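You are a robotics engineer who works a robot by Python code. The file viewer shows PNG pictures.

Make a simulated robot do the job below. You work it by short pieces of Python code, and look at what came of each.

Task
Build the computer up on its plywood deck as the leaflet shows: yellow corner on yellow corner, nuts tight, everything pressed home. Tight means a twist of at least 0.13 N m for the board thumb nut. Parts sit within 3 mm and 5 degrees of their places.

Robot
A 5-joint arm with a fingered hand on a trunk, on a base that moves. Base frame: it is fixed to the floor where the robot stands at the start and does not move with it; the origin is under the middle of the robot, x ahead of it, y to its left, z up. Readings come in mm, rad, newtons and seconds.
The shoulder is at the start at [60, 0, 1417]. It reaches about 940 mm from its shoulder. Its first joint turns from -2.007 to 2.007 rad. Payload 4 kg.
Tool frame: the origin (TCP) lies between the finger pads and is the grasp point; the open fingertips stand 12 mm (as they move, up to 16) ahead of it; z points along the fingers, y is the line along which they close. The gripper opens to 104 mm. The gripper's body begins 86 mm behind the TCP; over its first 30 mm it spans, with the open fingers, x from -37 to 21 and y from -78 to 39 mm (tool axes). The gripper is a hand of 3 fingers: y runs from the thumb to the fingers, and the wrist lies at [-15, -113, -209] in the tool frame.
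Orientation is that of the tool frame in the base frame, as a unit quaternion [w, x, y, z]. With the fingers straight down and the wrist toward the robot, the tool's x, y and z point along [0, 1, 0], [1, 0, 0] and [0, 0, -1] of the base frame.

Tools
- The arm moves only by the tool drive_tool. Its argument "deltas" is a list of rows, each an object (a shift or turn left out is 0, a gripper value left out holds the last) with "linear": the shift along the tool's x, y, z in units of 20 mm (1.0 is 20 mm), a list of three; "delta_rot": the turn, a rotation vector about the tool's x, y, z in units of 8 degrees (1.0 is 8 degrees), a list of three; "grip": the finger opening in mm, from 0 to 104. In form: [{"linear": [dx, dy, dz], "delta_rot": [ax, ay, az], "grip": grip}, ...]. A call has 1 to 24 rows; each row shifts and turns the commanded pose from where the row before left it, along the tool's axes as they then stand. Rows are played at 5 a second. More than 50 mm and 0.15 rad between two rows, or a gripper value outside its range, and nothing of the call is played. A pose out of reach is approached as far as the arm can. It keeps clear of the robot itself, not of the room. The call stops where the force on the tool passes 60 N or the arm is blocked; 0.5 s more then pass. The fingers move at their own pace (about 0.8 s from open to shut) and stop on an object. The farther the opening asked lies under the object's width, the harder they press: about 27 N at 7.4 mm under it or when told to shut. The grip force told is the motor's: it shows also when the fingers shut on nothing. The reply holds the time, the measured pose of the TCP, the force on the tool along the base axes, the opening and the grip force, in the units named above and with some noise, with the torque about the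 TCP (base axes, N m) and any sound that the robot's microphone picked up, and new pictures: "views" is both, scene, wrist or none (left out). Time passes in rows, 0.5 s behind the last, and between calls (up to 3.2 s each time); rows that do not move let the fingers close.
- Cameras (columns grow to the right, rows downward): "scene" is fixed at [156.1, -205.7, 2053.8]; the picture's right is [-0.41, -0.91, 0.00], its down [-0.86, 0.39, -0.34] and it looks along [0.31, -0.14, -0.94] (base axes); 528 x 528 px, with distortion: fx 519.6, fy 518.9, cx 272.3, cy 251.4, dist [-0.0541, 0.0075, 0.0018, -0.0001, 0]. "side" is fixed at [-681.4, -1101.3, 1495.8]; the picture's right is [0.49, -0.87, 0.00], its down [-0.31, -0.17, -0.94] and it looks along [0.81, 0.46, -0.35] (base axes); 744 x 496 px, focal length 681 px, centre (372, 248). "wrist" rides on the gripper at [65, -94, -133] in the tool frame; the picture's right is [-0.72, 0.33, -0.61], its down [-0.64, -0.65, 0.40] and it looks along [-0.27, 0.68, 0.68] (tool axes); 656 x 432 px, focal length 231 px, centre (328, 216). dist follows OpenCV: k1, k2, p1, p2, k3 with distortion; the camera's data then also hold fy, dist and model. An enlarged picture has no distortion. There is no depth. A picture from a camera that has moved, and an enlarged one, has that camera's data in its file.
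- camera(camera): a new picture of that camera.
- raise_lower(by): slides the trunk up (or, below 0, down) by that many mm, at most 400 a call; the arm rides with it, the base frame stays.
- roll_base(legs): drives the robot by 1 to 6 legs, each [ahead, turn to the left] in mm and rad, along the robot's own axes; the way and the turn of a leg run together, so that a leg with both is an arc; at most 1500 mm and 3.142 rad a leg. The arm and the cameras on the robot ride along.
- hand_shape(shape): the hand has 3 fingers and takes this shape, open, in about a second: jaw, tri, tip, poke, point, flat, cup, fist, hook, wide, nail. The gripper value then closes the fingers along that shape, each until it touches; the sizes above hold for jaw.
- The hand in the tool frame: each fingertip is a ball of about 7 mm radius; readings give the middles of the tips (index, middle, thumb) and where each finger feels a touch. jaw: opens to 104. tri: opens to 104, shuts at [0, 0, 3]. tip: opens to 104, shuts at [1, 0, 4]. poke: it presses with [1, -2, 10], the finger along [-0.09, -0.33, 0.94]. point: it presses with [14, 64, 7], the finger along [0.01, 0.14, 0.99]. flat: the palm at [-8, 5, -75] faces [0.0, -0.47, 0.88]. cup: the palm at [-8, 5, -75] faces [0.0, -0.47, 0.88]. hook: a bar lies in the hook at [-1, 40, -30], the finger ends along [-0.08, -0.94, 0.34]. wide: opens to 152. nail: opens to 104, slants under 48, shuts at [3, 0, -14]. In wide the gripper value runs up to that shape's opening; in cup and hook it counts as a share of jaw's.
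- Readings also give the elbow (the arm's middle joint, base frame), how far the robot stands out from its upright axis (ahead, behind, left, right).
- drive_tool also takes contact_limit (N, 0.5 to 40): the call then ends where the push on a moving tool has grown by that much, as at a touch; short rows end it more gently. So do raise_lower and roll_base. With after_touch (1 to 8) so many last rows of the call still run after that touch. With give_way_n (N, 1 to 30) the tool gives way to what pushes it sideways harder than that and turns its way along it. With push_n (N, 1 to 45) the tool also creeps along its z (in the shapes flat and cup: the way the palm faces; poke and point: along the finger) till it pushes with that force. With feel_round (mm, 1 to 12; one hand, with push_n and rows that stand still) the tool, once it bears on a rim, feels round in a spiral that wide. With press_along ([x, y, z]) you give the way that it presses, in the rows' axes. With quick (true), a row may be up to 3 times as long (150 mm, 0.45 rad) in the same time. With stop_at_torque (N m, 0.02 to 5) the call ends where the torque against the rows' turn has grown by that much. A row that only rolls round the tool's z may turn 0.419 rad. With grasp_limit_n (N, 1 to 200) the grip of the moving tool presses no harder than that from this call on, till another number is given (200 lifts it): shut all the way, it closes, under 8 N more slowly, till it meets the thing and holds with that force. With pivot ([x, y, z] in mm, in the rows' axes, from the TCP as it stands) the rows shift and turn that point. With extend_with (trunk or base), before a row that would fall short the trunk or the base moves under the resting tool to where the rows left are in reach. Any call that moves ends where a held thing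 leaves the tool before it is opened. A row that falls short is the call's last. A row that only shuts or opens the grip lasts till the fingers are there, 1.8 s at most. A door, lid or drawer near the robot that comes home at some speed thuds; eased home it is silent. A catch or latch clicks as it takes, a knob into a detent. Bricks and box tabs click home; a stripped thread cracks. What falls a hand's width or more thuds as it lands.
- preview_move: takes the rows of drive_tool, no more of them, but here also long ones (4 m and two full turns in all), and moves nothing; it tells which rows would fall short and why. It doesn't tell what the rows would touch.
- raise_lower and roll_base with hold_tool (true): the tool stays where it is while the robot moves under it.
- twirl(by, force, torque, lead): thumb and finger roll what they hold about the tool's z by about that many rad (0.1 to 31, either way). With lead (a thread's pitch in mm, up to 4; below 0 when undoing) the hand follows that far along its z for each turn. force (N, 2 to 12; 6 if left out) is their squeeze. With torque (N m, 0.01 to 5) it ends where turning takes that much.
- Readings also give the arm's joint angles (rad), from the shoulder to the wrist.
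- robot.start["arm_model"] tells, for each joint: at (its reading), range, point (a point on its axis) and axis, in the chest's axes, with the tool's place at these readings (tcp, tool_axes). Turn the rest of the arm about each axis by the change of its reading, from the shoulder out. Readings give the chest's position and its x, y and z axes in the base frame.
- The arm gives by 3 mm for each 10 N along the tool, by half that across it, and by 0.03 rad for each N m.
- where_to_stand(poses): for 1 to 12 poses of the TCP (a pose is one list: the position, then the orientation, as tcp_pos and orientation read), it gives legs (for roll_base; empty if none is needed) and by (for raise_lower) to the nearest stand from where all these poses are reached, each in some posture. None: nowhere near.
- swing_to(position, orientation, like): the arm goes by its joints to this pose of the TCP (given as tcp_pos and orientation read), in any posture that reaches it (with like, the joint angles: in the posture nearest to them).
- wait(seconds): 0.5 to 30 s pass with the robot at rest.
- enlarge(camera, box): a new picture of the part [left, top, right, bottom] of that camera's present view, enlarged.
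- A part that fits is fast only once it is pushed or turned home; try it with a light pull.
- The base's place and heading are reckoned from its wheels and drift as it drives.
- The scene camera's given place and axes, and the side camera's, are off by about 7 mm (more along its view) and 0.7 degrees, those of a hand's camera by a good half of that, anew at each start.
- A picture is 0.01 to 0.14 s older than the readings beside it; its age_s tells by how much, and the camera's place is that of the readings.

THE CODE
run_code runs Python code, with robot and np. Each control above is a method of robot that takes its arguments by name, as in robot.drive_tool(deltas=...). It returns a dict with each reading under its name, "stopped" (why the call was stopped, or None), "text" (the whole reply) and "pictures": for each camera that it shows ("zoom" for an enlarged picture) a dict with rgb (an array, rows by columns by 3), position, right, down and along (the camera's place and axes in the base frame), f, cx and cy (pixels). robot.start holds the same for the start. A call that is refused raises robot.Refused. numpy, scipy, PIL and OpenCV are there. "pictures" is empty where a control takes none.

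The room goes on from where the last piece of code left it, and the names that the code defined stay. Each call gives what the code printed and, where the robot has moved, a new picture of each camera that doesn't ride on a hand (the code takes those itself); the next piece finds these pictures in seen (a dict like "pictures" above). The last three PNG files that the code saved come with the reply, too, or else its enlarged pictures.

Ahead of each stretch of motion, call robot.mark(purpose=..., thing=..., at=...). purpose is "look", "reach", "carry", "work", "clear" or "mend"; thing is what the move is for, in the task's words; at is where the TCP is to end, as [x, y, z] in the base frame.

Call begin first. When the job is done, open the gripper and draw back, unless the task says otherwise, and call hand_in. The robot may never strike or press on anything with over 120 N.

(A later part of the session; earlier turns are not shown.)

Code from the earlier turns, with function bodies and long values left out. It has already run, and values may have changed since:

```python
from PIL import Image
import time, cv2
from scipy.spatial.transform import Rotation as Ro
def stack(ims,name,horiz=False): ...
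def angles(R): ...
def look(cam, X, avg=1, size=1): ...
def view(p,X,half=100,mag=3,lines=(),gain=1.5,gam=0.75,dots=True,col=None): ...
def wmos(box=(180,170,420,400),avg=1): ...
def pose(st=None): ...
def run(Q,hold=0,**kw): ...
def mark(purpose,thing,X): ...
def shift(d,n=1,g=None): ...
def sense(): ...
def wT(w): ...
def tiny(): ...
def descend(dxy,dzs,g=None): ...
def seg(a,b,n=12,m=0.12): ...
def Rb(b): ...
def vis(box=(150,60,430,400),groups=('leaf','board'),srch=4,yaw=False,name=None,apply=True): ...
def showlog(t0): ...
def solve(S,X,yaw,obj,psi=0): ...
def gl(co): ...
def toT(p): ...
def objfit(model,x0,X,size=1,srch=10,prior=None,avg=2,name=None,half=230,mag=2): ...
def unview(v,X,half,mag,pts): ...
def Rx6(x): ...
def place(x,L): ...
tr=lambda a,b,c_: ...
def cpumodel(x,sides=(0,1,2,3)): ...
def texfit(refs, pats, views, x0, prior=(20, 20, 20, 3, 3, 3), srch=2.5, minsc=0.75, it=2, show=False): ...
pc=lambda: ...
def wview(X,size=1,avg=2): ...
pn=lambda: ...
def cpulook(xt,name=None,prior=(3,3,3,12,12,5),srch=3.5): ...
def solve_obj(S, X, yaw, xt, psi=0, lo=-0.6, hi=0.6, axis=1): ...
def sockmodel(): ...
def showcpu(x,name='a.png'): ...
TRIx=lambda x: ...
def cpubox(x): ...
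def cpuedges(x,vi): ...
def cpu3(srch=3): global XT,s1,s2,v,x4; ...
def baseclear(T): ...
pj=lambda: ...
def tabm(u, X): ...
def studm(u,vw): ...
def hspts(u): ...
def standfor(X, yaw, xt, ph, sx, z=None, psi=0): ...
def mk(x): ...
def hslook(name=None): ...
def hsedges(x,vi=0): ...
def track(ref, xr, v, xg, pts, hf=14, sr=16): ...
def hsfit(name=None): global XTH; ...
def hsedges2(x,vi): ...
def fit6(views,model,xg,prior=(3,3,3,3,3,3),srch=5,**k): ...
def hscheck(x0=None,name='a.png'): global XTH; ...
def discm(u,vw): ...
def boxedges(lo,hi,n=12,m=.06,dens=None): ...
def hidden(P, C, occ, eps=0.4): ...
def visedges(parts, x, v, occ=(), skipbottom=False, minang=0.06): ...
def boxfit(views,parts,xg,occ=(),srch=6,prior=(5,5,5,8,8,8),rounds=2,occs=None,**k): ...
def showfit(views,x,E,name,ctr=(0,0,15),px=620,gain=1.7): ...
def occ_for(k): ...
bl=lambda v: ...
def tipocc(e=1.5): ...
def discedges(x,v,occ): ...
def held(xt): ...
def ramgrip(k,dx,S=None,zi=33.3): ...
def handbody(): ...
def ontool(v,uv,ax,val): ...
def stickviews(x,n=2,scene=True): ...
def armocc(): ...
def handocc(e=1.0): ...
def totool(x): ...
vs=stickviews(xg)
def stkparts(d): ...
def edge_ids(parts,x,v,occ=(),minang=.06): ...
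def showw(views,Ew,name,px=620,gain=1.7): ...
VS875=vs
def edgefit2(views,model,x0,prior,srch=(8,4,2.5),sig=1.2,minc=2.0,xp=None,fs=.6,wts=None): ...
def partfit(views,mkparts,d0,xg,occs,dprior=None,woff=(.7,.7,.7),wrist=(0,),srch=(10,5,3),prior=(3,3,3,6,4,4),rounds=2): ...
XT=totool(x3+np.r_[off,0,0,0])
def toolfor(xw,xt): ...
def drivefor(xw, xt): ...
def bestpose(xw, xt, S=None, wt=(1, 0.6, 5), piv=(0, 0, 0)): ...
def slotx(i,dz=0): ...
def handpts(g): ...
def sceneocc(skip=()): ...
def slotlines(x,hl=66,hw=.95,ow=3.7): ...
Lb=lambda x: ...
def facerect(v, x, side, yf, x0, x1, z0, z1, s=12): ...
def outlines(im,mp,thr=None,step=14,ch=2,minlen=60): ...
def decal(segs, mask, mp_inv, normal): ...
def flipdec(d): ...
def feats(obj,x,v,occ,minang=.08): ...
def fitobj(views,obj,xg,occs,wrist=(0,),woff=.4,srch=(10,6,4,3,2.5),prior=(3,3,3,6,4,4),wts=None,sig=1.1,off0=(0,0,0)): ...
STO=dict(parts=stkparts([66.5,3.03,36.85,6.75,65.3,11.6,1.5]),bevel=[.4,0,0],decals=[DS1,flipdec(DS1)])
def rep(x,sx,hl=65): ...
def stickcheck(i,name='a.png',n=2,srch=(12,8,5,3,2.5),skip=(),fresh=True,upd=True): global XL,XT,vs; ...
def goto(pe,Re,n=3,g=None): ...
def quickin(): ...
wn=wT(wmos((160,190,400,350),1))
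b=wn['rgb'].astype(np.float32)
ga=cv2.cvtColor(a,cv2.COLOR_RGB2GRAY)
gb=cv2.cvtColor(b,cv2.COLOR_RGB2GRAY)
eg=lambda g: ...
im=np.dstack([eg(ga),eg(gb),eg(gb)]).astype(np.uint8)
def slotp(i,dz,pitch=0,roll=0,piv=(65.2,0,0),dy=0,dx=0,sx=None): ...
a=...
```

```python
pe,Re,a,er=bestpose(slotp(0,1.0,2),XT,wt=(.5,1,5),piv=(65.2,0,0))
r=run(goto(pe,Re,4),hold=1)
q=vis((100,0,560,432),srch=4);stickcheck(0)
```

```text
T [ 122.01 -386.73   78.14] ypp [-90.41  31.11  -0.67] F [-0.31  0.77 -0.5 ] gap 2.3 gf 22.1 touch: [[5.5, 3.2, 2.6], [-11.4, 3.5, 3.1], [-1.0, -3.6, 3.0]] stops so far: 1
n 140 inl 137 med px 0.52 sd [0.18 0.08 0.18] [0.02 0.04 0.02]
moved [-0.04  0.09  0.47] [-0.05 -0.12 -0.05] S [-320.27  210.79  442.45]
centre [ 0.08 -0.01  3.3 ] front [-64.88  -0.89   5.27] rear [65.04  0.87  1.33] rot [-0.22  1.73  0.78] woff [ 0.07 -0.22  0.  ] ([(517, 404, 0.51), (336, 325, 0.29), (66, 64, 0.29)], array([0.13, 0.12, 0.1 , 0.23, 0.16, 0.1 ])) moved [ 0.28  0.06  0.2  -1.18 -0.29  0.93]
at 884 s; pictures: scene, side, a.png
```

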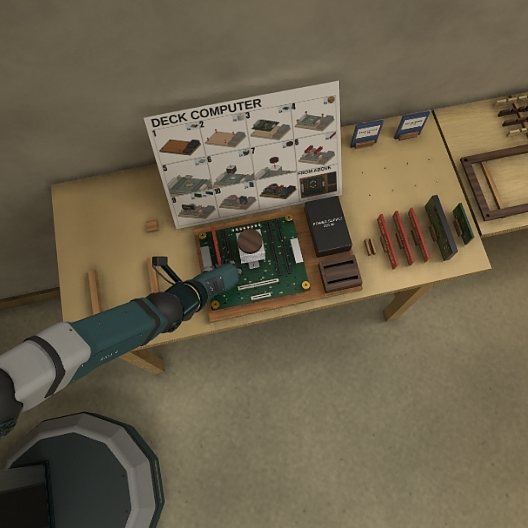

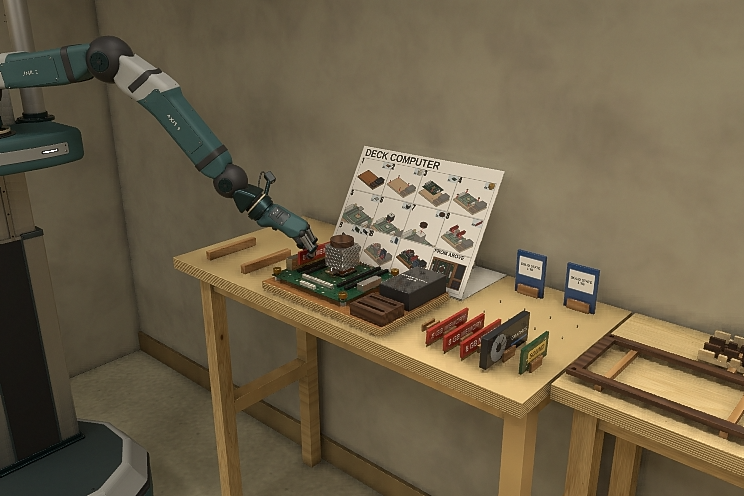

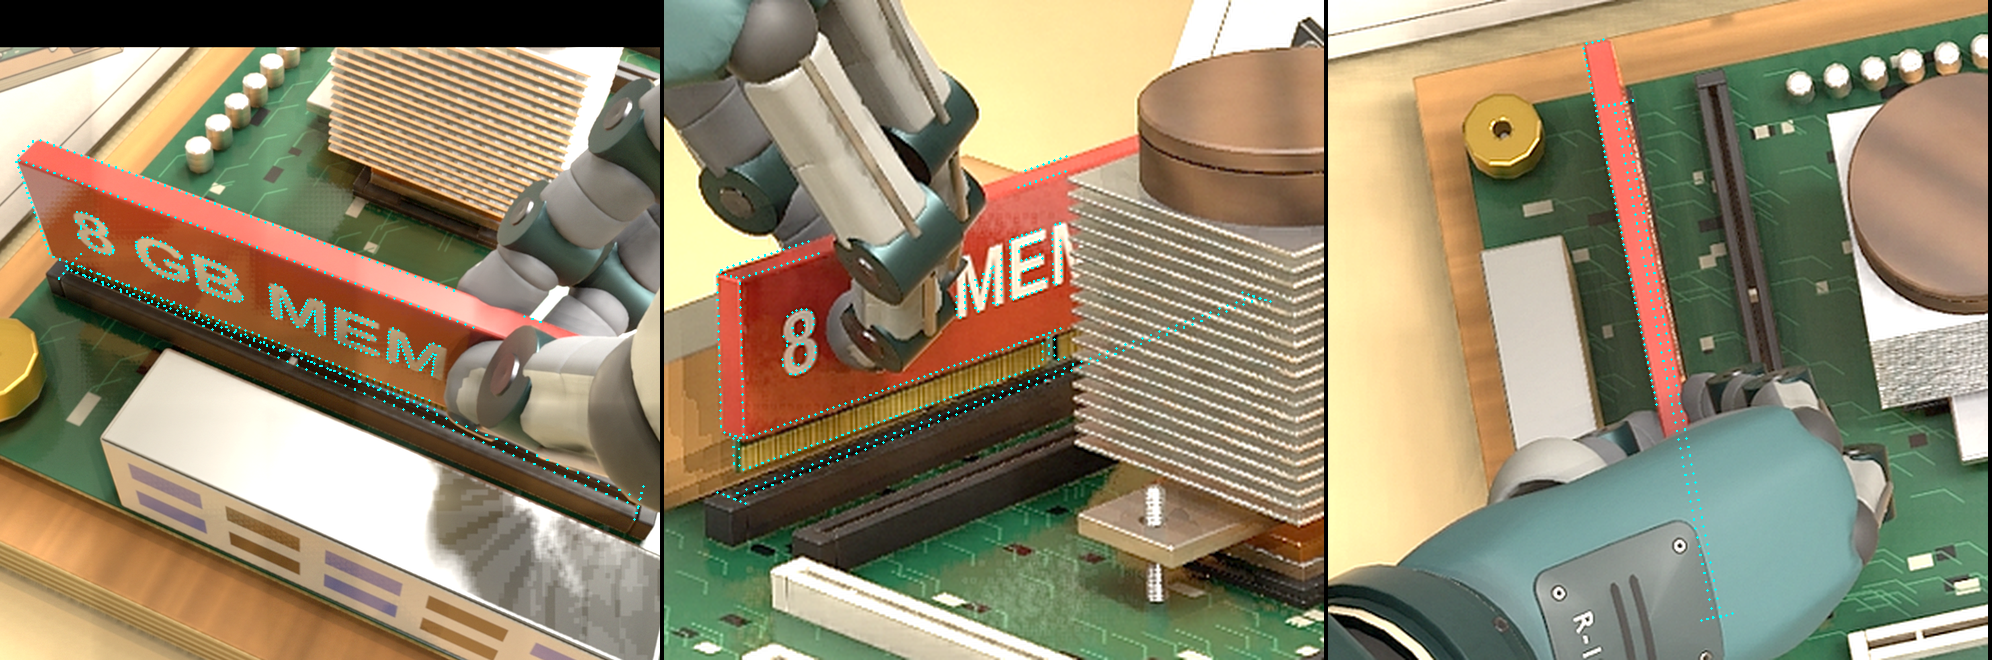

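```python
Q=[]
for dy,dz in [(-1.2,-.3),(-2.3,-1),(-2.3,-2.2),(-1.8,-2.4),(-1.3,-2.5),(-.8,-2.6),(-.4,-2.7),(0,-2.8),(.4,-3.0)]: Q+=shift([0,dy,dz])
r=run(Q,hold=1,contact_limit=5)
q=vis((100,0,560,432),srch=4);stickcheck(0)
w=vs[0];sx=slotx(0)
stack([view(w,place(sx,[x0,0,4]),130,3.6,[],gain=4,gam=.6,col=1) for x0 in (55,8)],'b.png',True)
```

```text
T [ 121.98 -386.6    75.82] ypp [-90.49  31.18  -0.62] F [-0.36  0.46  0.1 ] gap 2.3 gf 21.5 touch: [[6.5, 2.6, 2.4], [-10.5, 2.1, 2.7], [0.5, -4.3, 2.5]] stops so far: 1
n 135 inl 132 med px 0.51 sd [0.18 0.08 0.15] [0.02 0.04 0.02]
moved [-0.34 -0.08 -0.42] [-0.09 -0.07 -0.04] S [-320.73  210.89  442.03]
centre [0.83 0.58 1.03] front [-64.17   0.52   1.01] rear [65.83  0.65  1.05] rot [ 1.47 -0.02  0.06] woff [ 0.06 -0.33  0.06] ([(548, 374, 0.52), (331, 315, 0.3), (65, 61, 0.29)], array([0.13, 0.12, 0.1 , 0.22, 0.17, 0.11])) moved [ 1.04  0.65  0.9   2.85 -2.94 -1.12]
at 886 s; pictures: scene, side, a.png, b.png
```

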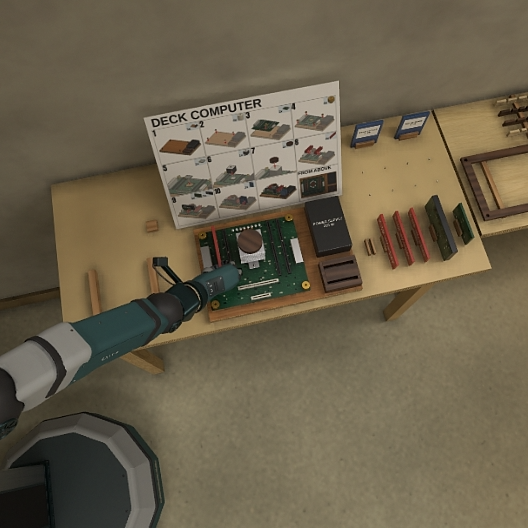

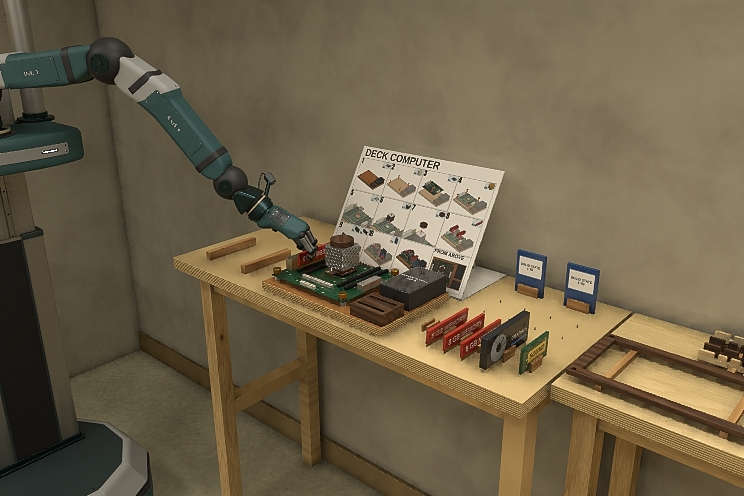

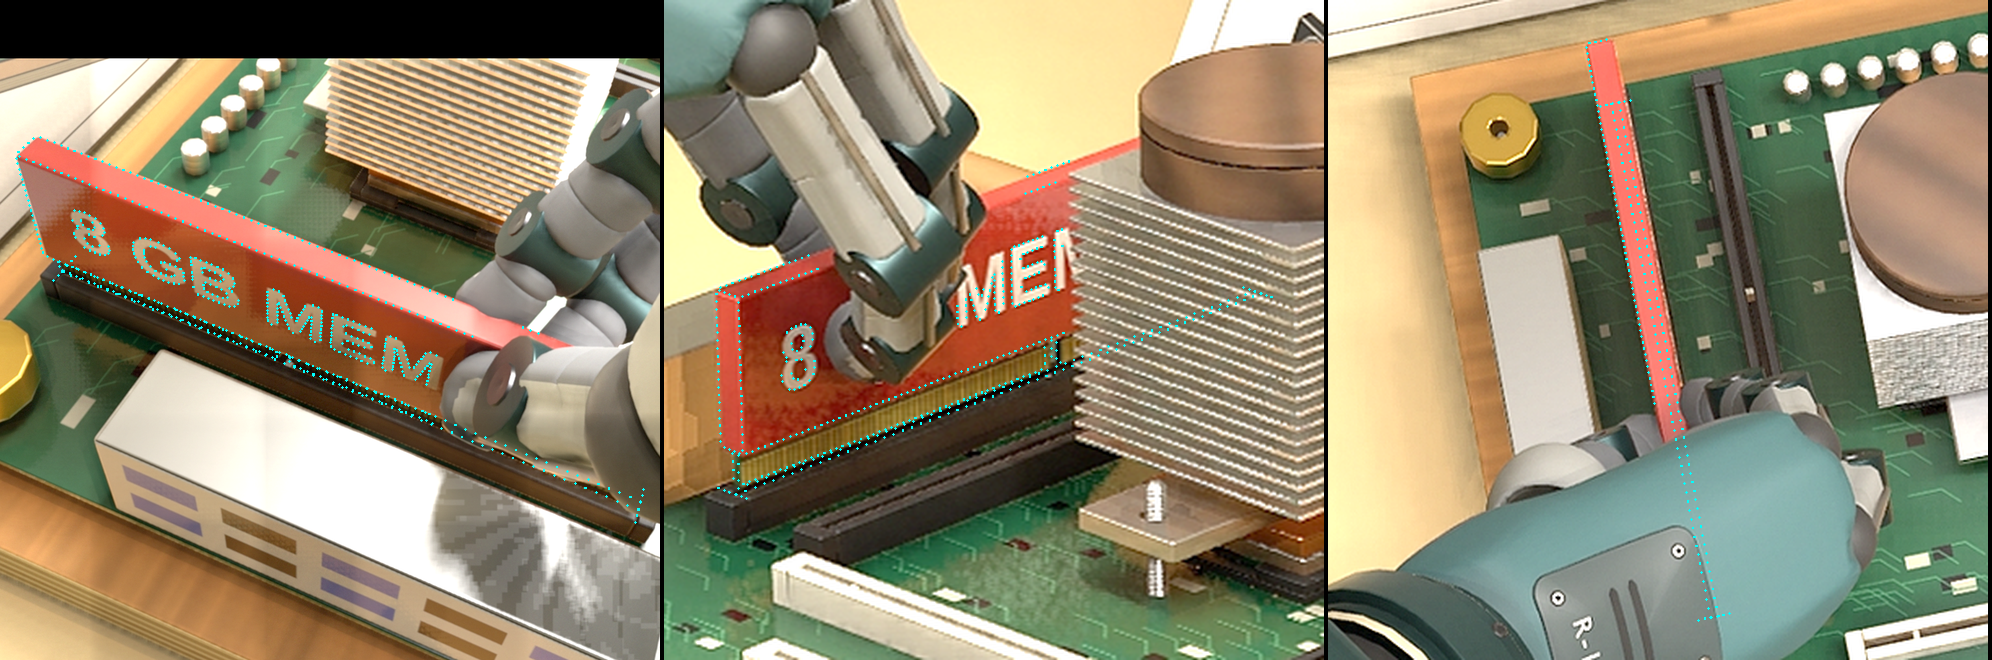

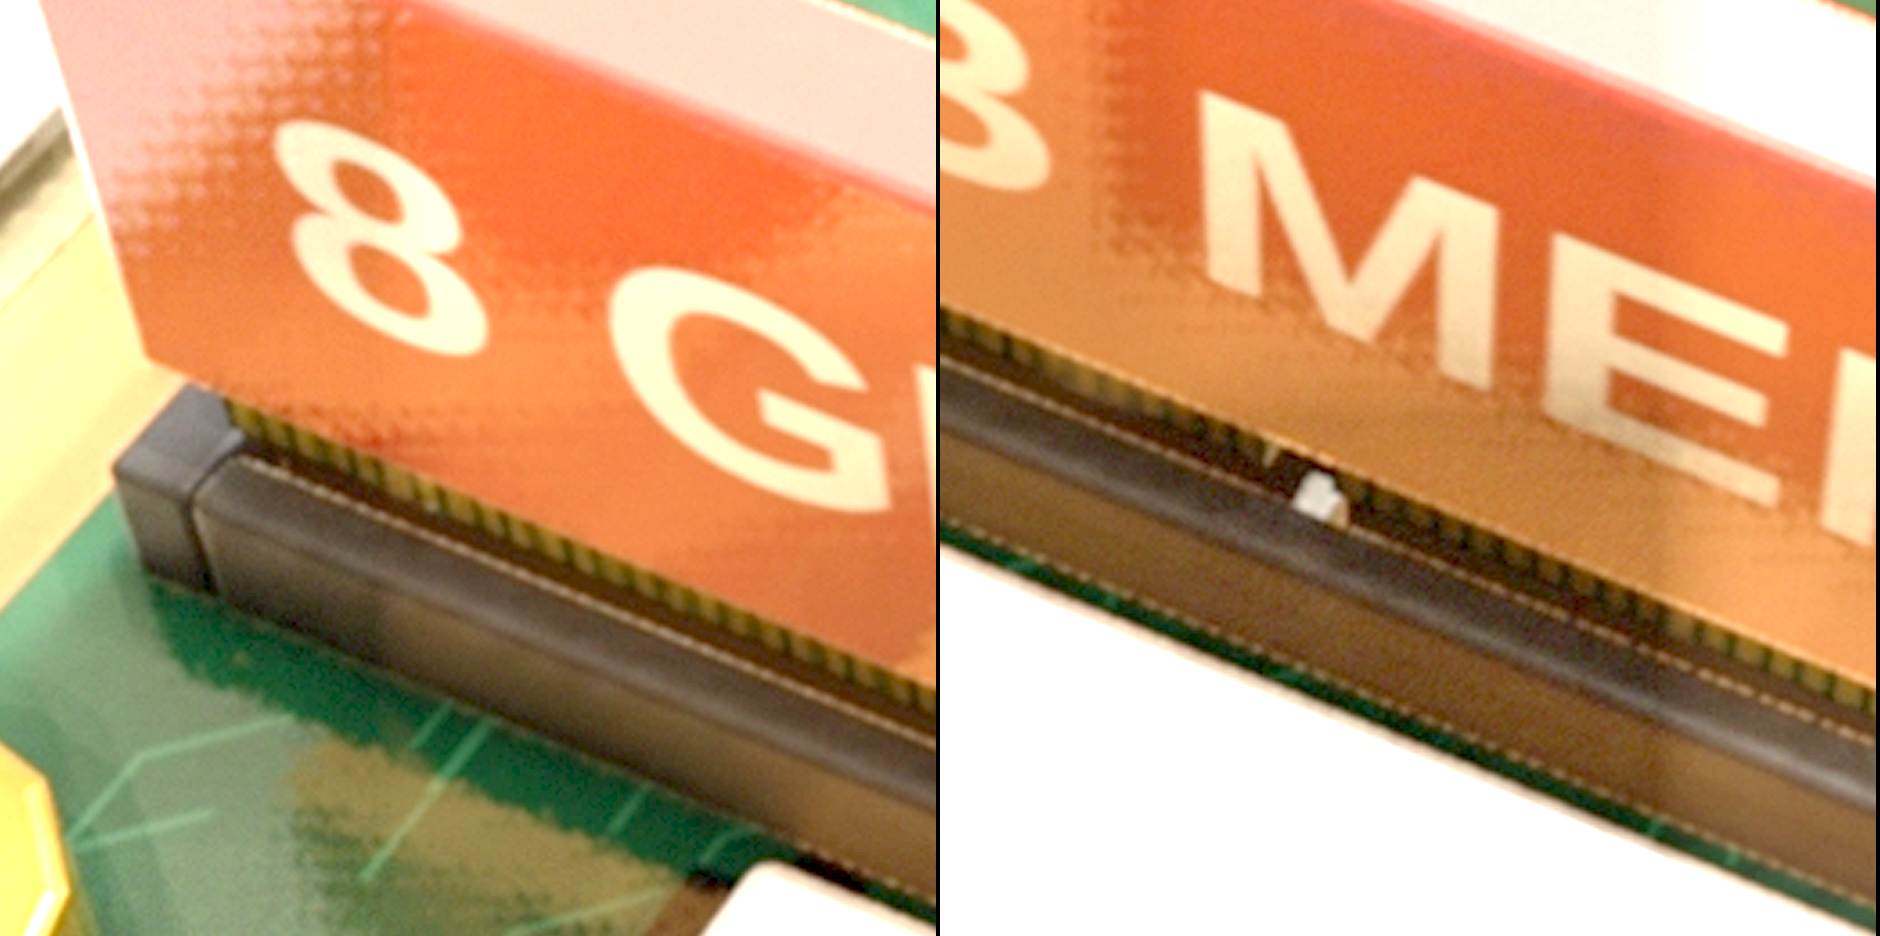

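```python
sx=slotx(0);w=wview(place(sx,[45,0,3]),1,4);sd_=look('side',place(sx,[-40,0,8]),5)
Lb=lambda x:[place(x,P) for P in (seg([-65.2,.7,0],[65.2,.7,0],90,0),seg([-66.4,3,6.75],[66.4,3,6.75],60,0))]
Lb2=lambda x:[place(x,P) for P in (seg([-65.2,-.7,0],[65.2,-.7,0],90,0),)]
stack([view(w,place(sx,[58,0,2]),65,7,[],gain=7,gam=.6),view(w,place(sx,[58,0,2]),65,7,Lb(XL)[:1]+slotlines(sx),gain=7,gam=.6)],'a.png',True)
stack([view(sd_,place(sx,[-55,0,3]),45,10,[],gain=3.5,gam=.6),view(sd_,place(sx,[-55,0,3]),45,10,Lb2(XL)+slotlines(sx),gain=3.5,gam=.6)],'b.png',True)
```

```text
at 886 s; pictures: a.png, b.png
```

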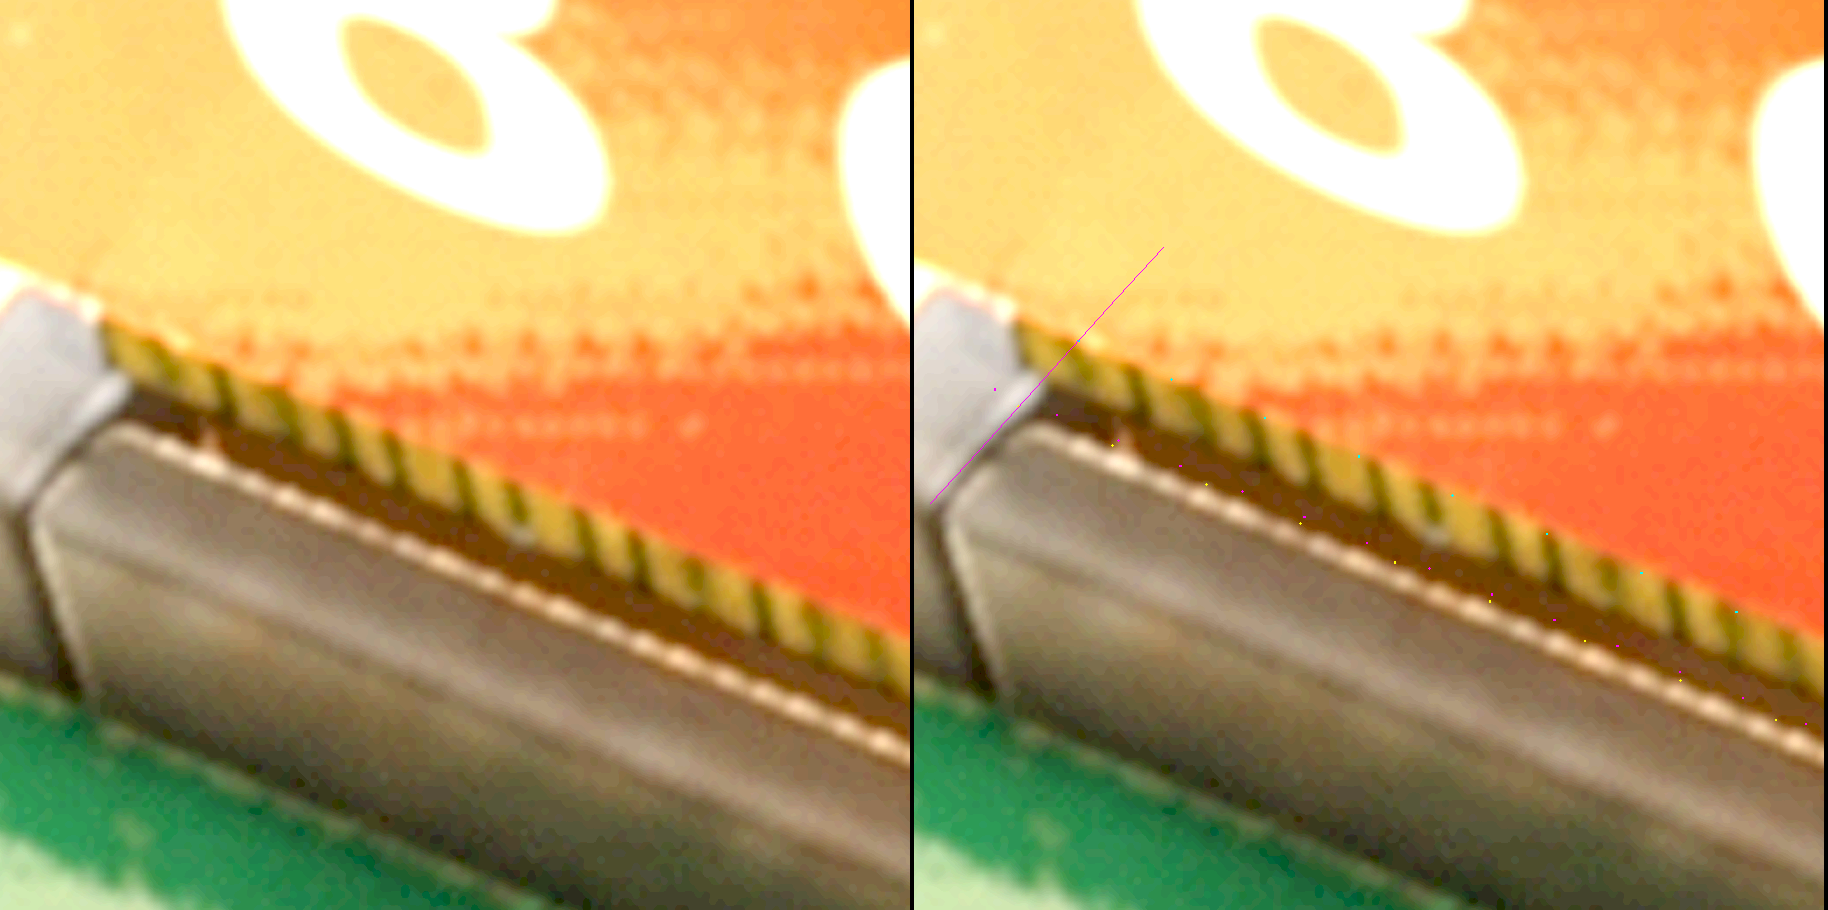

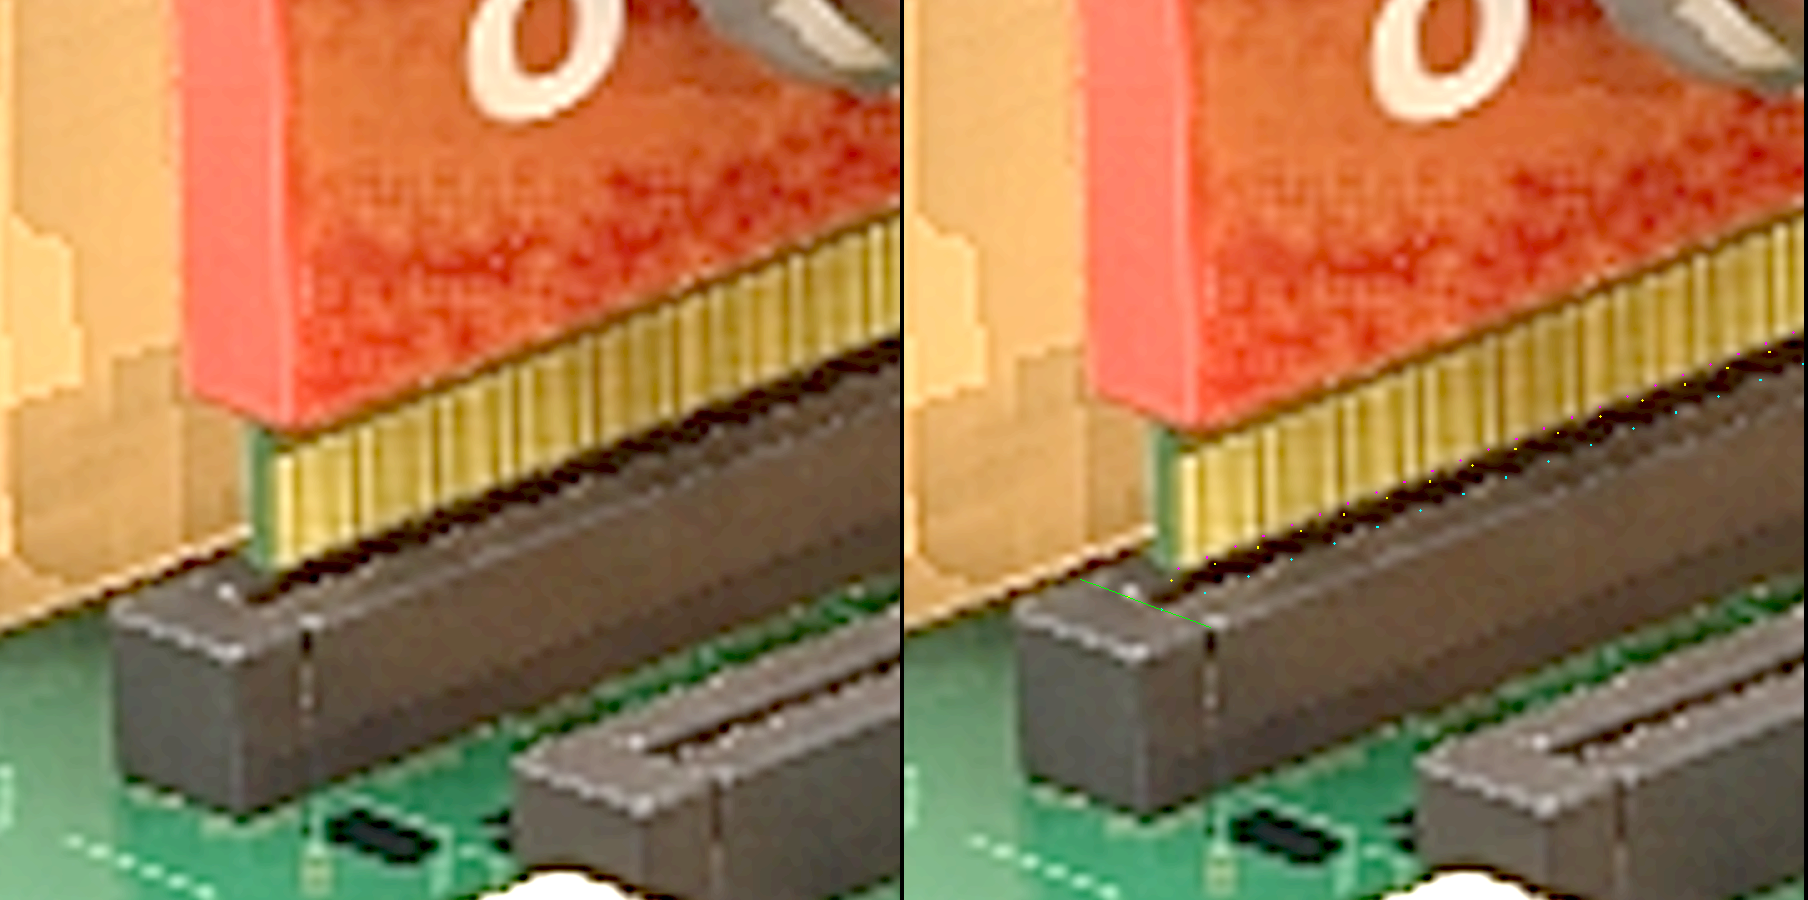

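```python
mark('work','RAM stick',pose()[0]-[0,0,8])
Q=shift([-.7,-.3,0])+descend([-.7,-.3],[.7,1.5,2.5,3.5,4.5,5.5,6.5,7.5])
r=run(Q,contact_limit=6);print(r['fingertips'])
q=vis((100,0,560,432),srch=4);stickcheck(0)
```

```text
T [ 120.57 -385.25   70.86] ypp [-90.42  31.05  -0.57] F [-0.66  0.41  0.5 ] gap 2.2 gf 21.7 touch: [[5.5, 2.7, 2.9], [-10.9, 3.2, 3.1], [0.5, -3.5, 2.8]] stops so far: 1 stopped in row 9: the force on the tool changed by as much as was asked; the commanded pose now lies on the row's line, as far along as the tool got
[[6.5, 6.9, 3.1], [-10.9, 6.6, 2.2], [0.0, -8.6, 2.7]]
n 133 inl 131 med px 0.54 sd [0.18 0.08 0.14] [0.02 0.04 0.02]
moved [ 0.2  -0.91  1.35] [-0.19 -0.21 -0.13] S [-320.59  209.99  443.28]
centre [ 0.85  0.68 -0.95] front [-64.12   0.5   -3.07] rear [65.81  0.87  1.16] rot [ 0.76 -1.86  0.17] woff [ 0.06 -0.29  0.05] ([(516, 386, 0.51), (293, 281, 0.33), (65, 60, 0.27)], array([0.13, 0.12, 0.11, 0.22, 0.17, 0.11])) moved [ 0.96 -0.48  1.28 -1.34 -3.45  0.08]
at 889 s; pictures: scene, side, a.png
```

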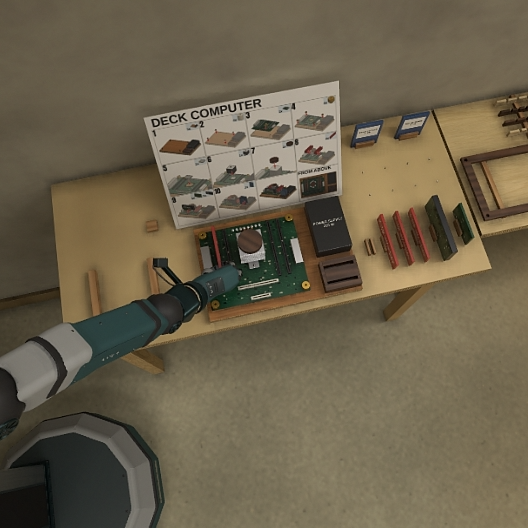

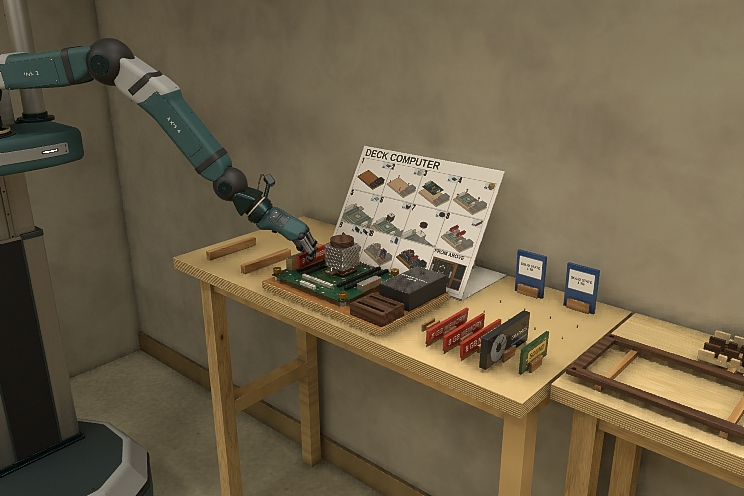

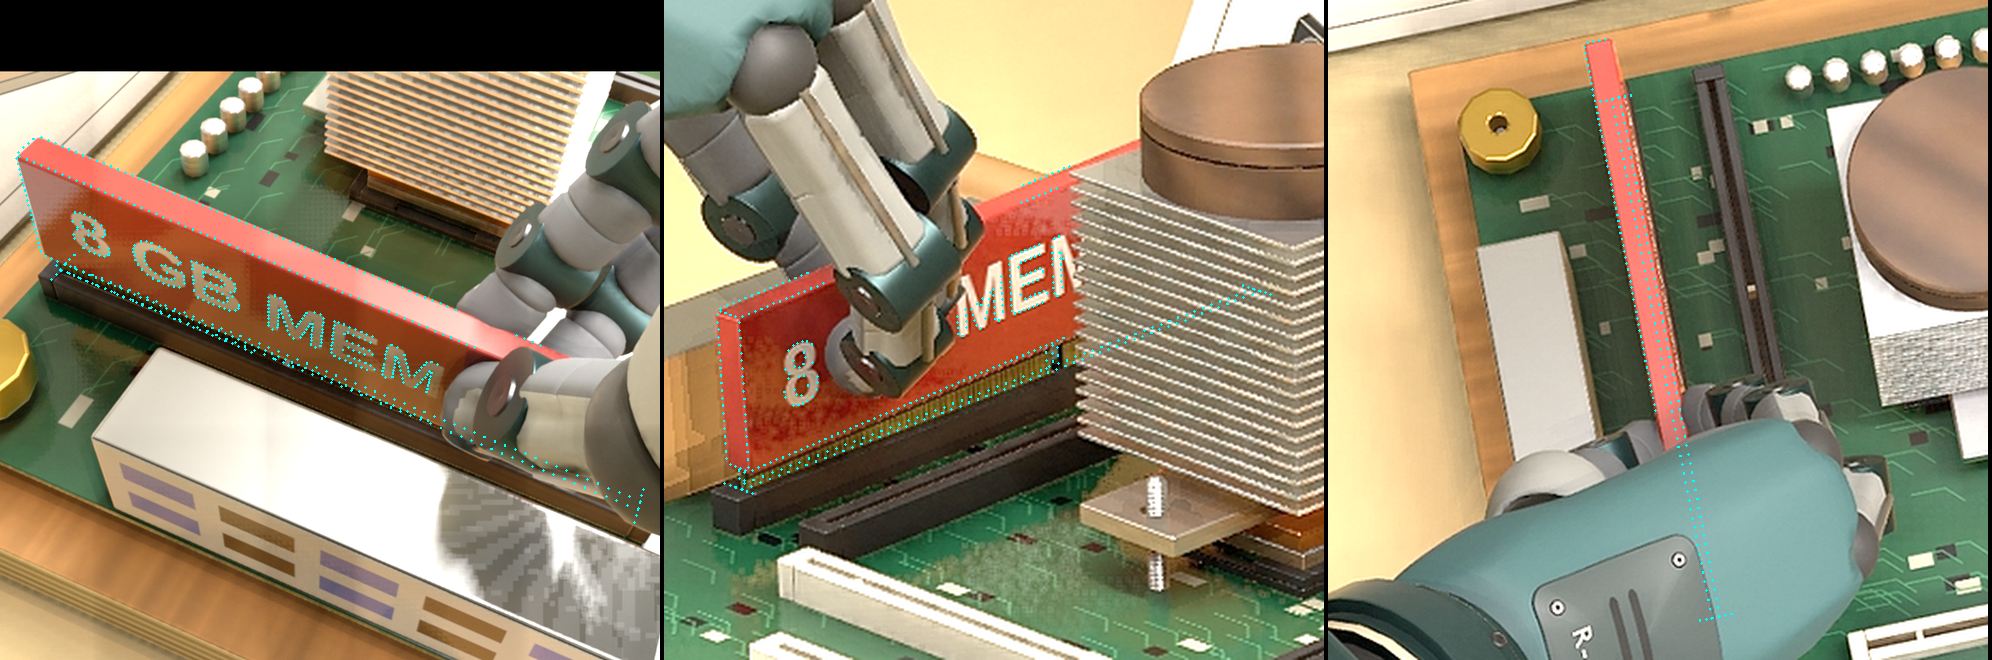

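```python
Q=shift([-.6,-.2,0])+shift([-1.2,-.4,-.2])+shift([-1.6,-.5,-.4])
r=run(Q,hold=1,contact_limit=6);print(r['fingertips'])
q=vis((100,0,560,432),srch=4);stickcheck(0)
```

```text
T [ 120.09 -387.23   72.71] ypp [-90.51  31.08  -0.62] F [1.53 0.61 0.9 ] gap 2.2 gf 21.4 touch: [[6.6, 2.9, 3.1], [-11.4, 2.6, 3.0], [0.0, -3.3, 3.0]] stops so far: 1
[[6.5, 6.9, 3.1], [-10.9, 6.6, 2.2], [0.0, -8.6, 2.7]]
n 133 inl 131 med px 0.54 sd [0.18 0.08 0.14] [0.02 0.04 0.02]
moved [ 0.53  0.61 -0.54] [-0.17 -0.16 -0.06] S [-319.85  210.56  442.84]
centre [ 0.84  0.57 -0.89] front [-64.13   0.45  -3.04] rear [65.8   0.69  1.25] rot [ 1.53 -1.89  0.13] woff [ 0.15 -0.16  0.01] ([(516, 378, 0.52), (291, 278, 0.32), (4, 4, 0.62)], array([0.2 , 0.21, 0.14, 0.23, 0.18, 0.12])) moved [ 0.13  0.42  0.07  1.43 -0.    0.08]
at 890 s; pictures: scene, side, a.png
```

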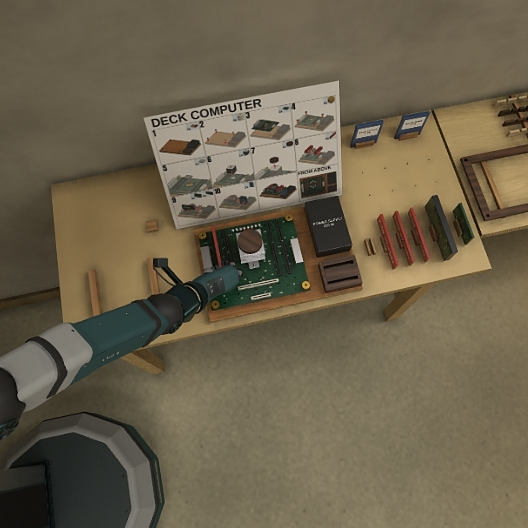

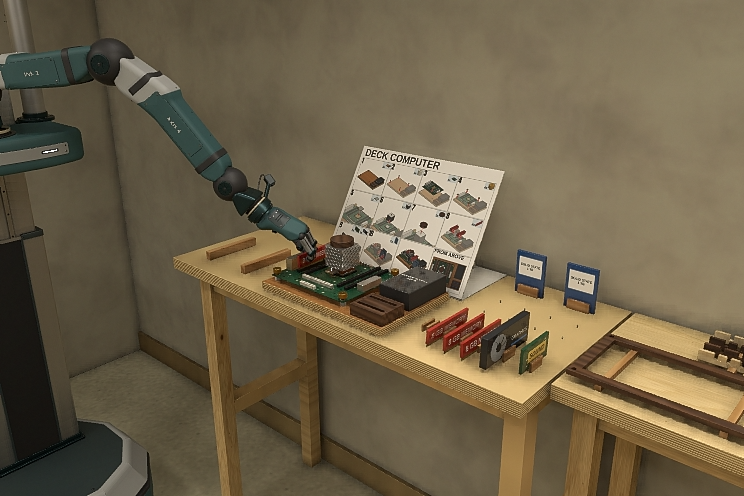

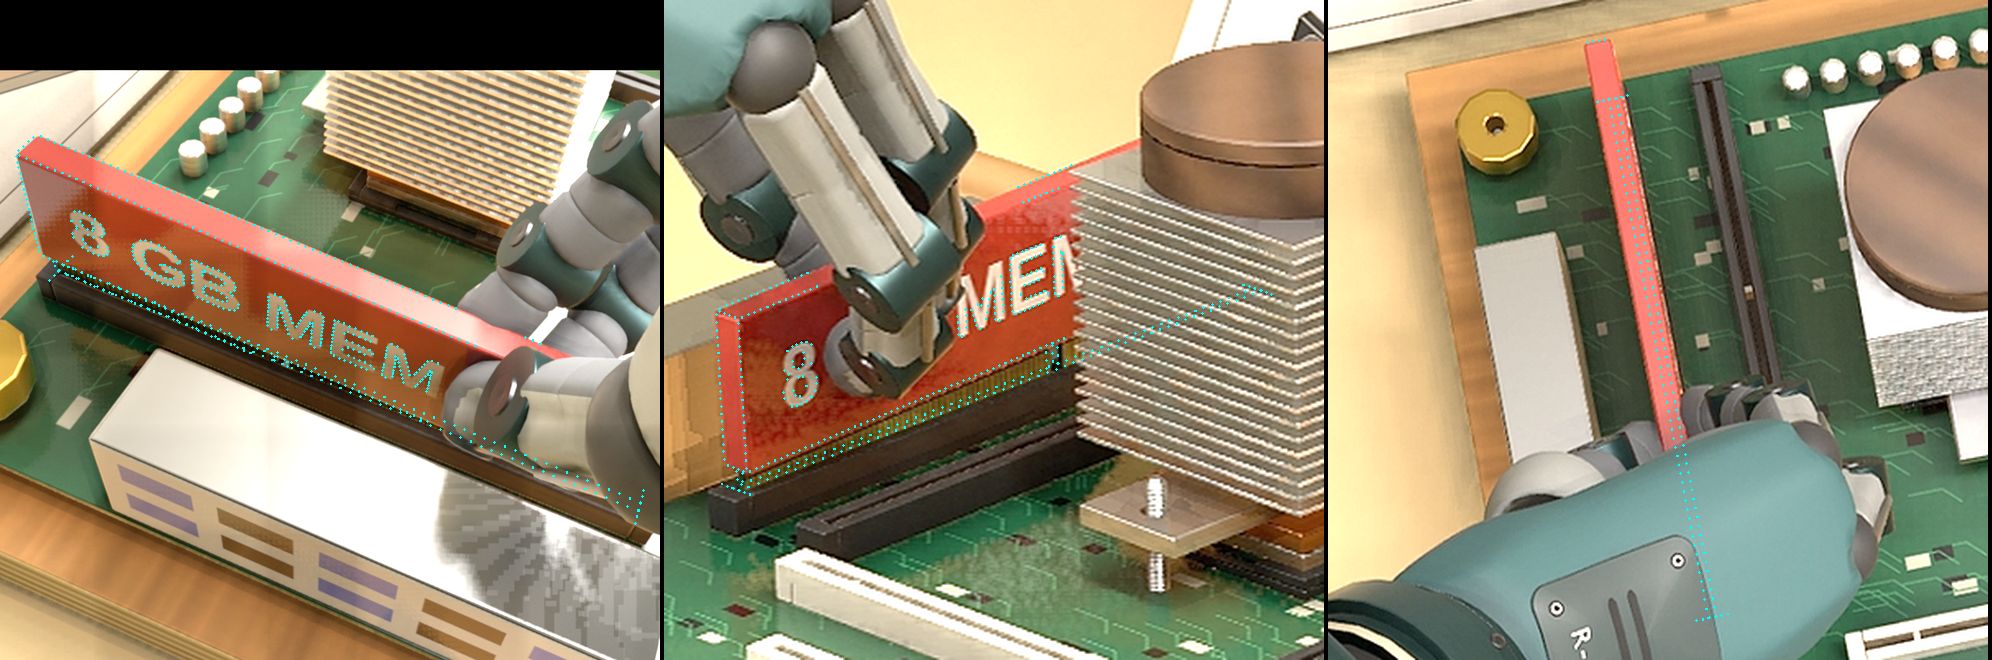

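```python
sx=slotx(0);w=wview(place(sx,[45,0,3]),1,4);w2=wview(place(sx,[11,0,3]),1,4);sd_=look('side',place(sx,[-40,0,8]),5)
stack([view(w,place(sx,[62,0,2]),65,7,[],gain=7,gam=.6),view(w2,place(sx,[11,0,2]),65,7,[],gain=7,gam=.6)],'a.png',True)
stack([view(sd_,place(sx,[-55,0,3]),45,10,[],gain=3.5,gam=.6),view(sd_,place(sx,[8,0,3]),45,10,[],gain=4.5,gam=.6)],'b.png',True)
showlog(884)
```

```text
886.2 [ 124.6 -386.5   74.1] [ 121.4 -389.9   75.3] [-90.5  31.2  -0.6] Mz 0.009 [-0.4 -0.5  0.1] [6.5, 6.9, 3.1] [0.0, -8.6, 2.7] [6.5, 2.6, 2.4] [0.5, -4.3, 2.5] [180.3, 489.9, 1302.2] 
888.6 [ 123.5 -385.1   69.6] [ 121.1 -388.8   71.9] [-90.4  31.1  -0.6] Mz -0.011 [-0.7 -0.4  0.5] [6.5, 6.9, 3.1] [0.0, -8.6, 2.7] [5.5, 2.7, 2.9] [0.5, -3.5, 2.8] [180.2, 489.9, 1302.1] 
889.5 [ 122.8 -386.2   70.1] [ 120.9 -389.2   71.9] [-90.5  31.1  -0.6] Mz 0.019 [ 1.5 -0.6  0.9] [6.5, 6.9, 3.1] [0.0, -8.6, 2.7] [6.6, 2.9, 3.1] [0.0, -3.3, 3.0] [180.5, 489.9, 1302.2]
at 890 s; pictures: a.png, b.png
```

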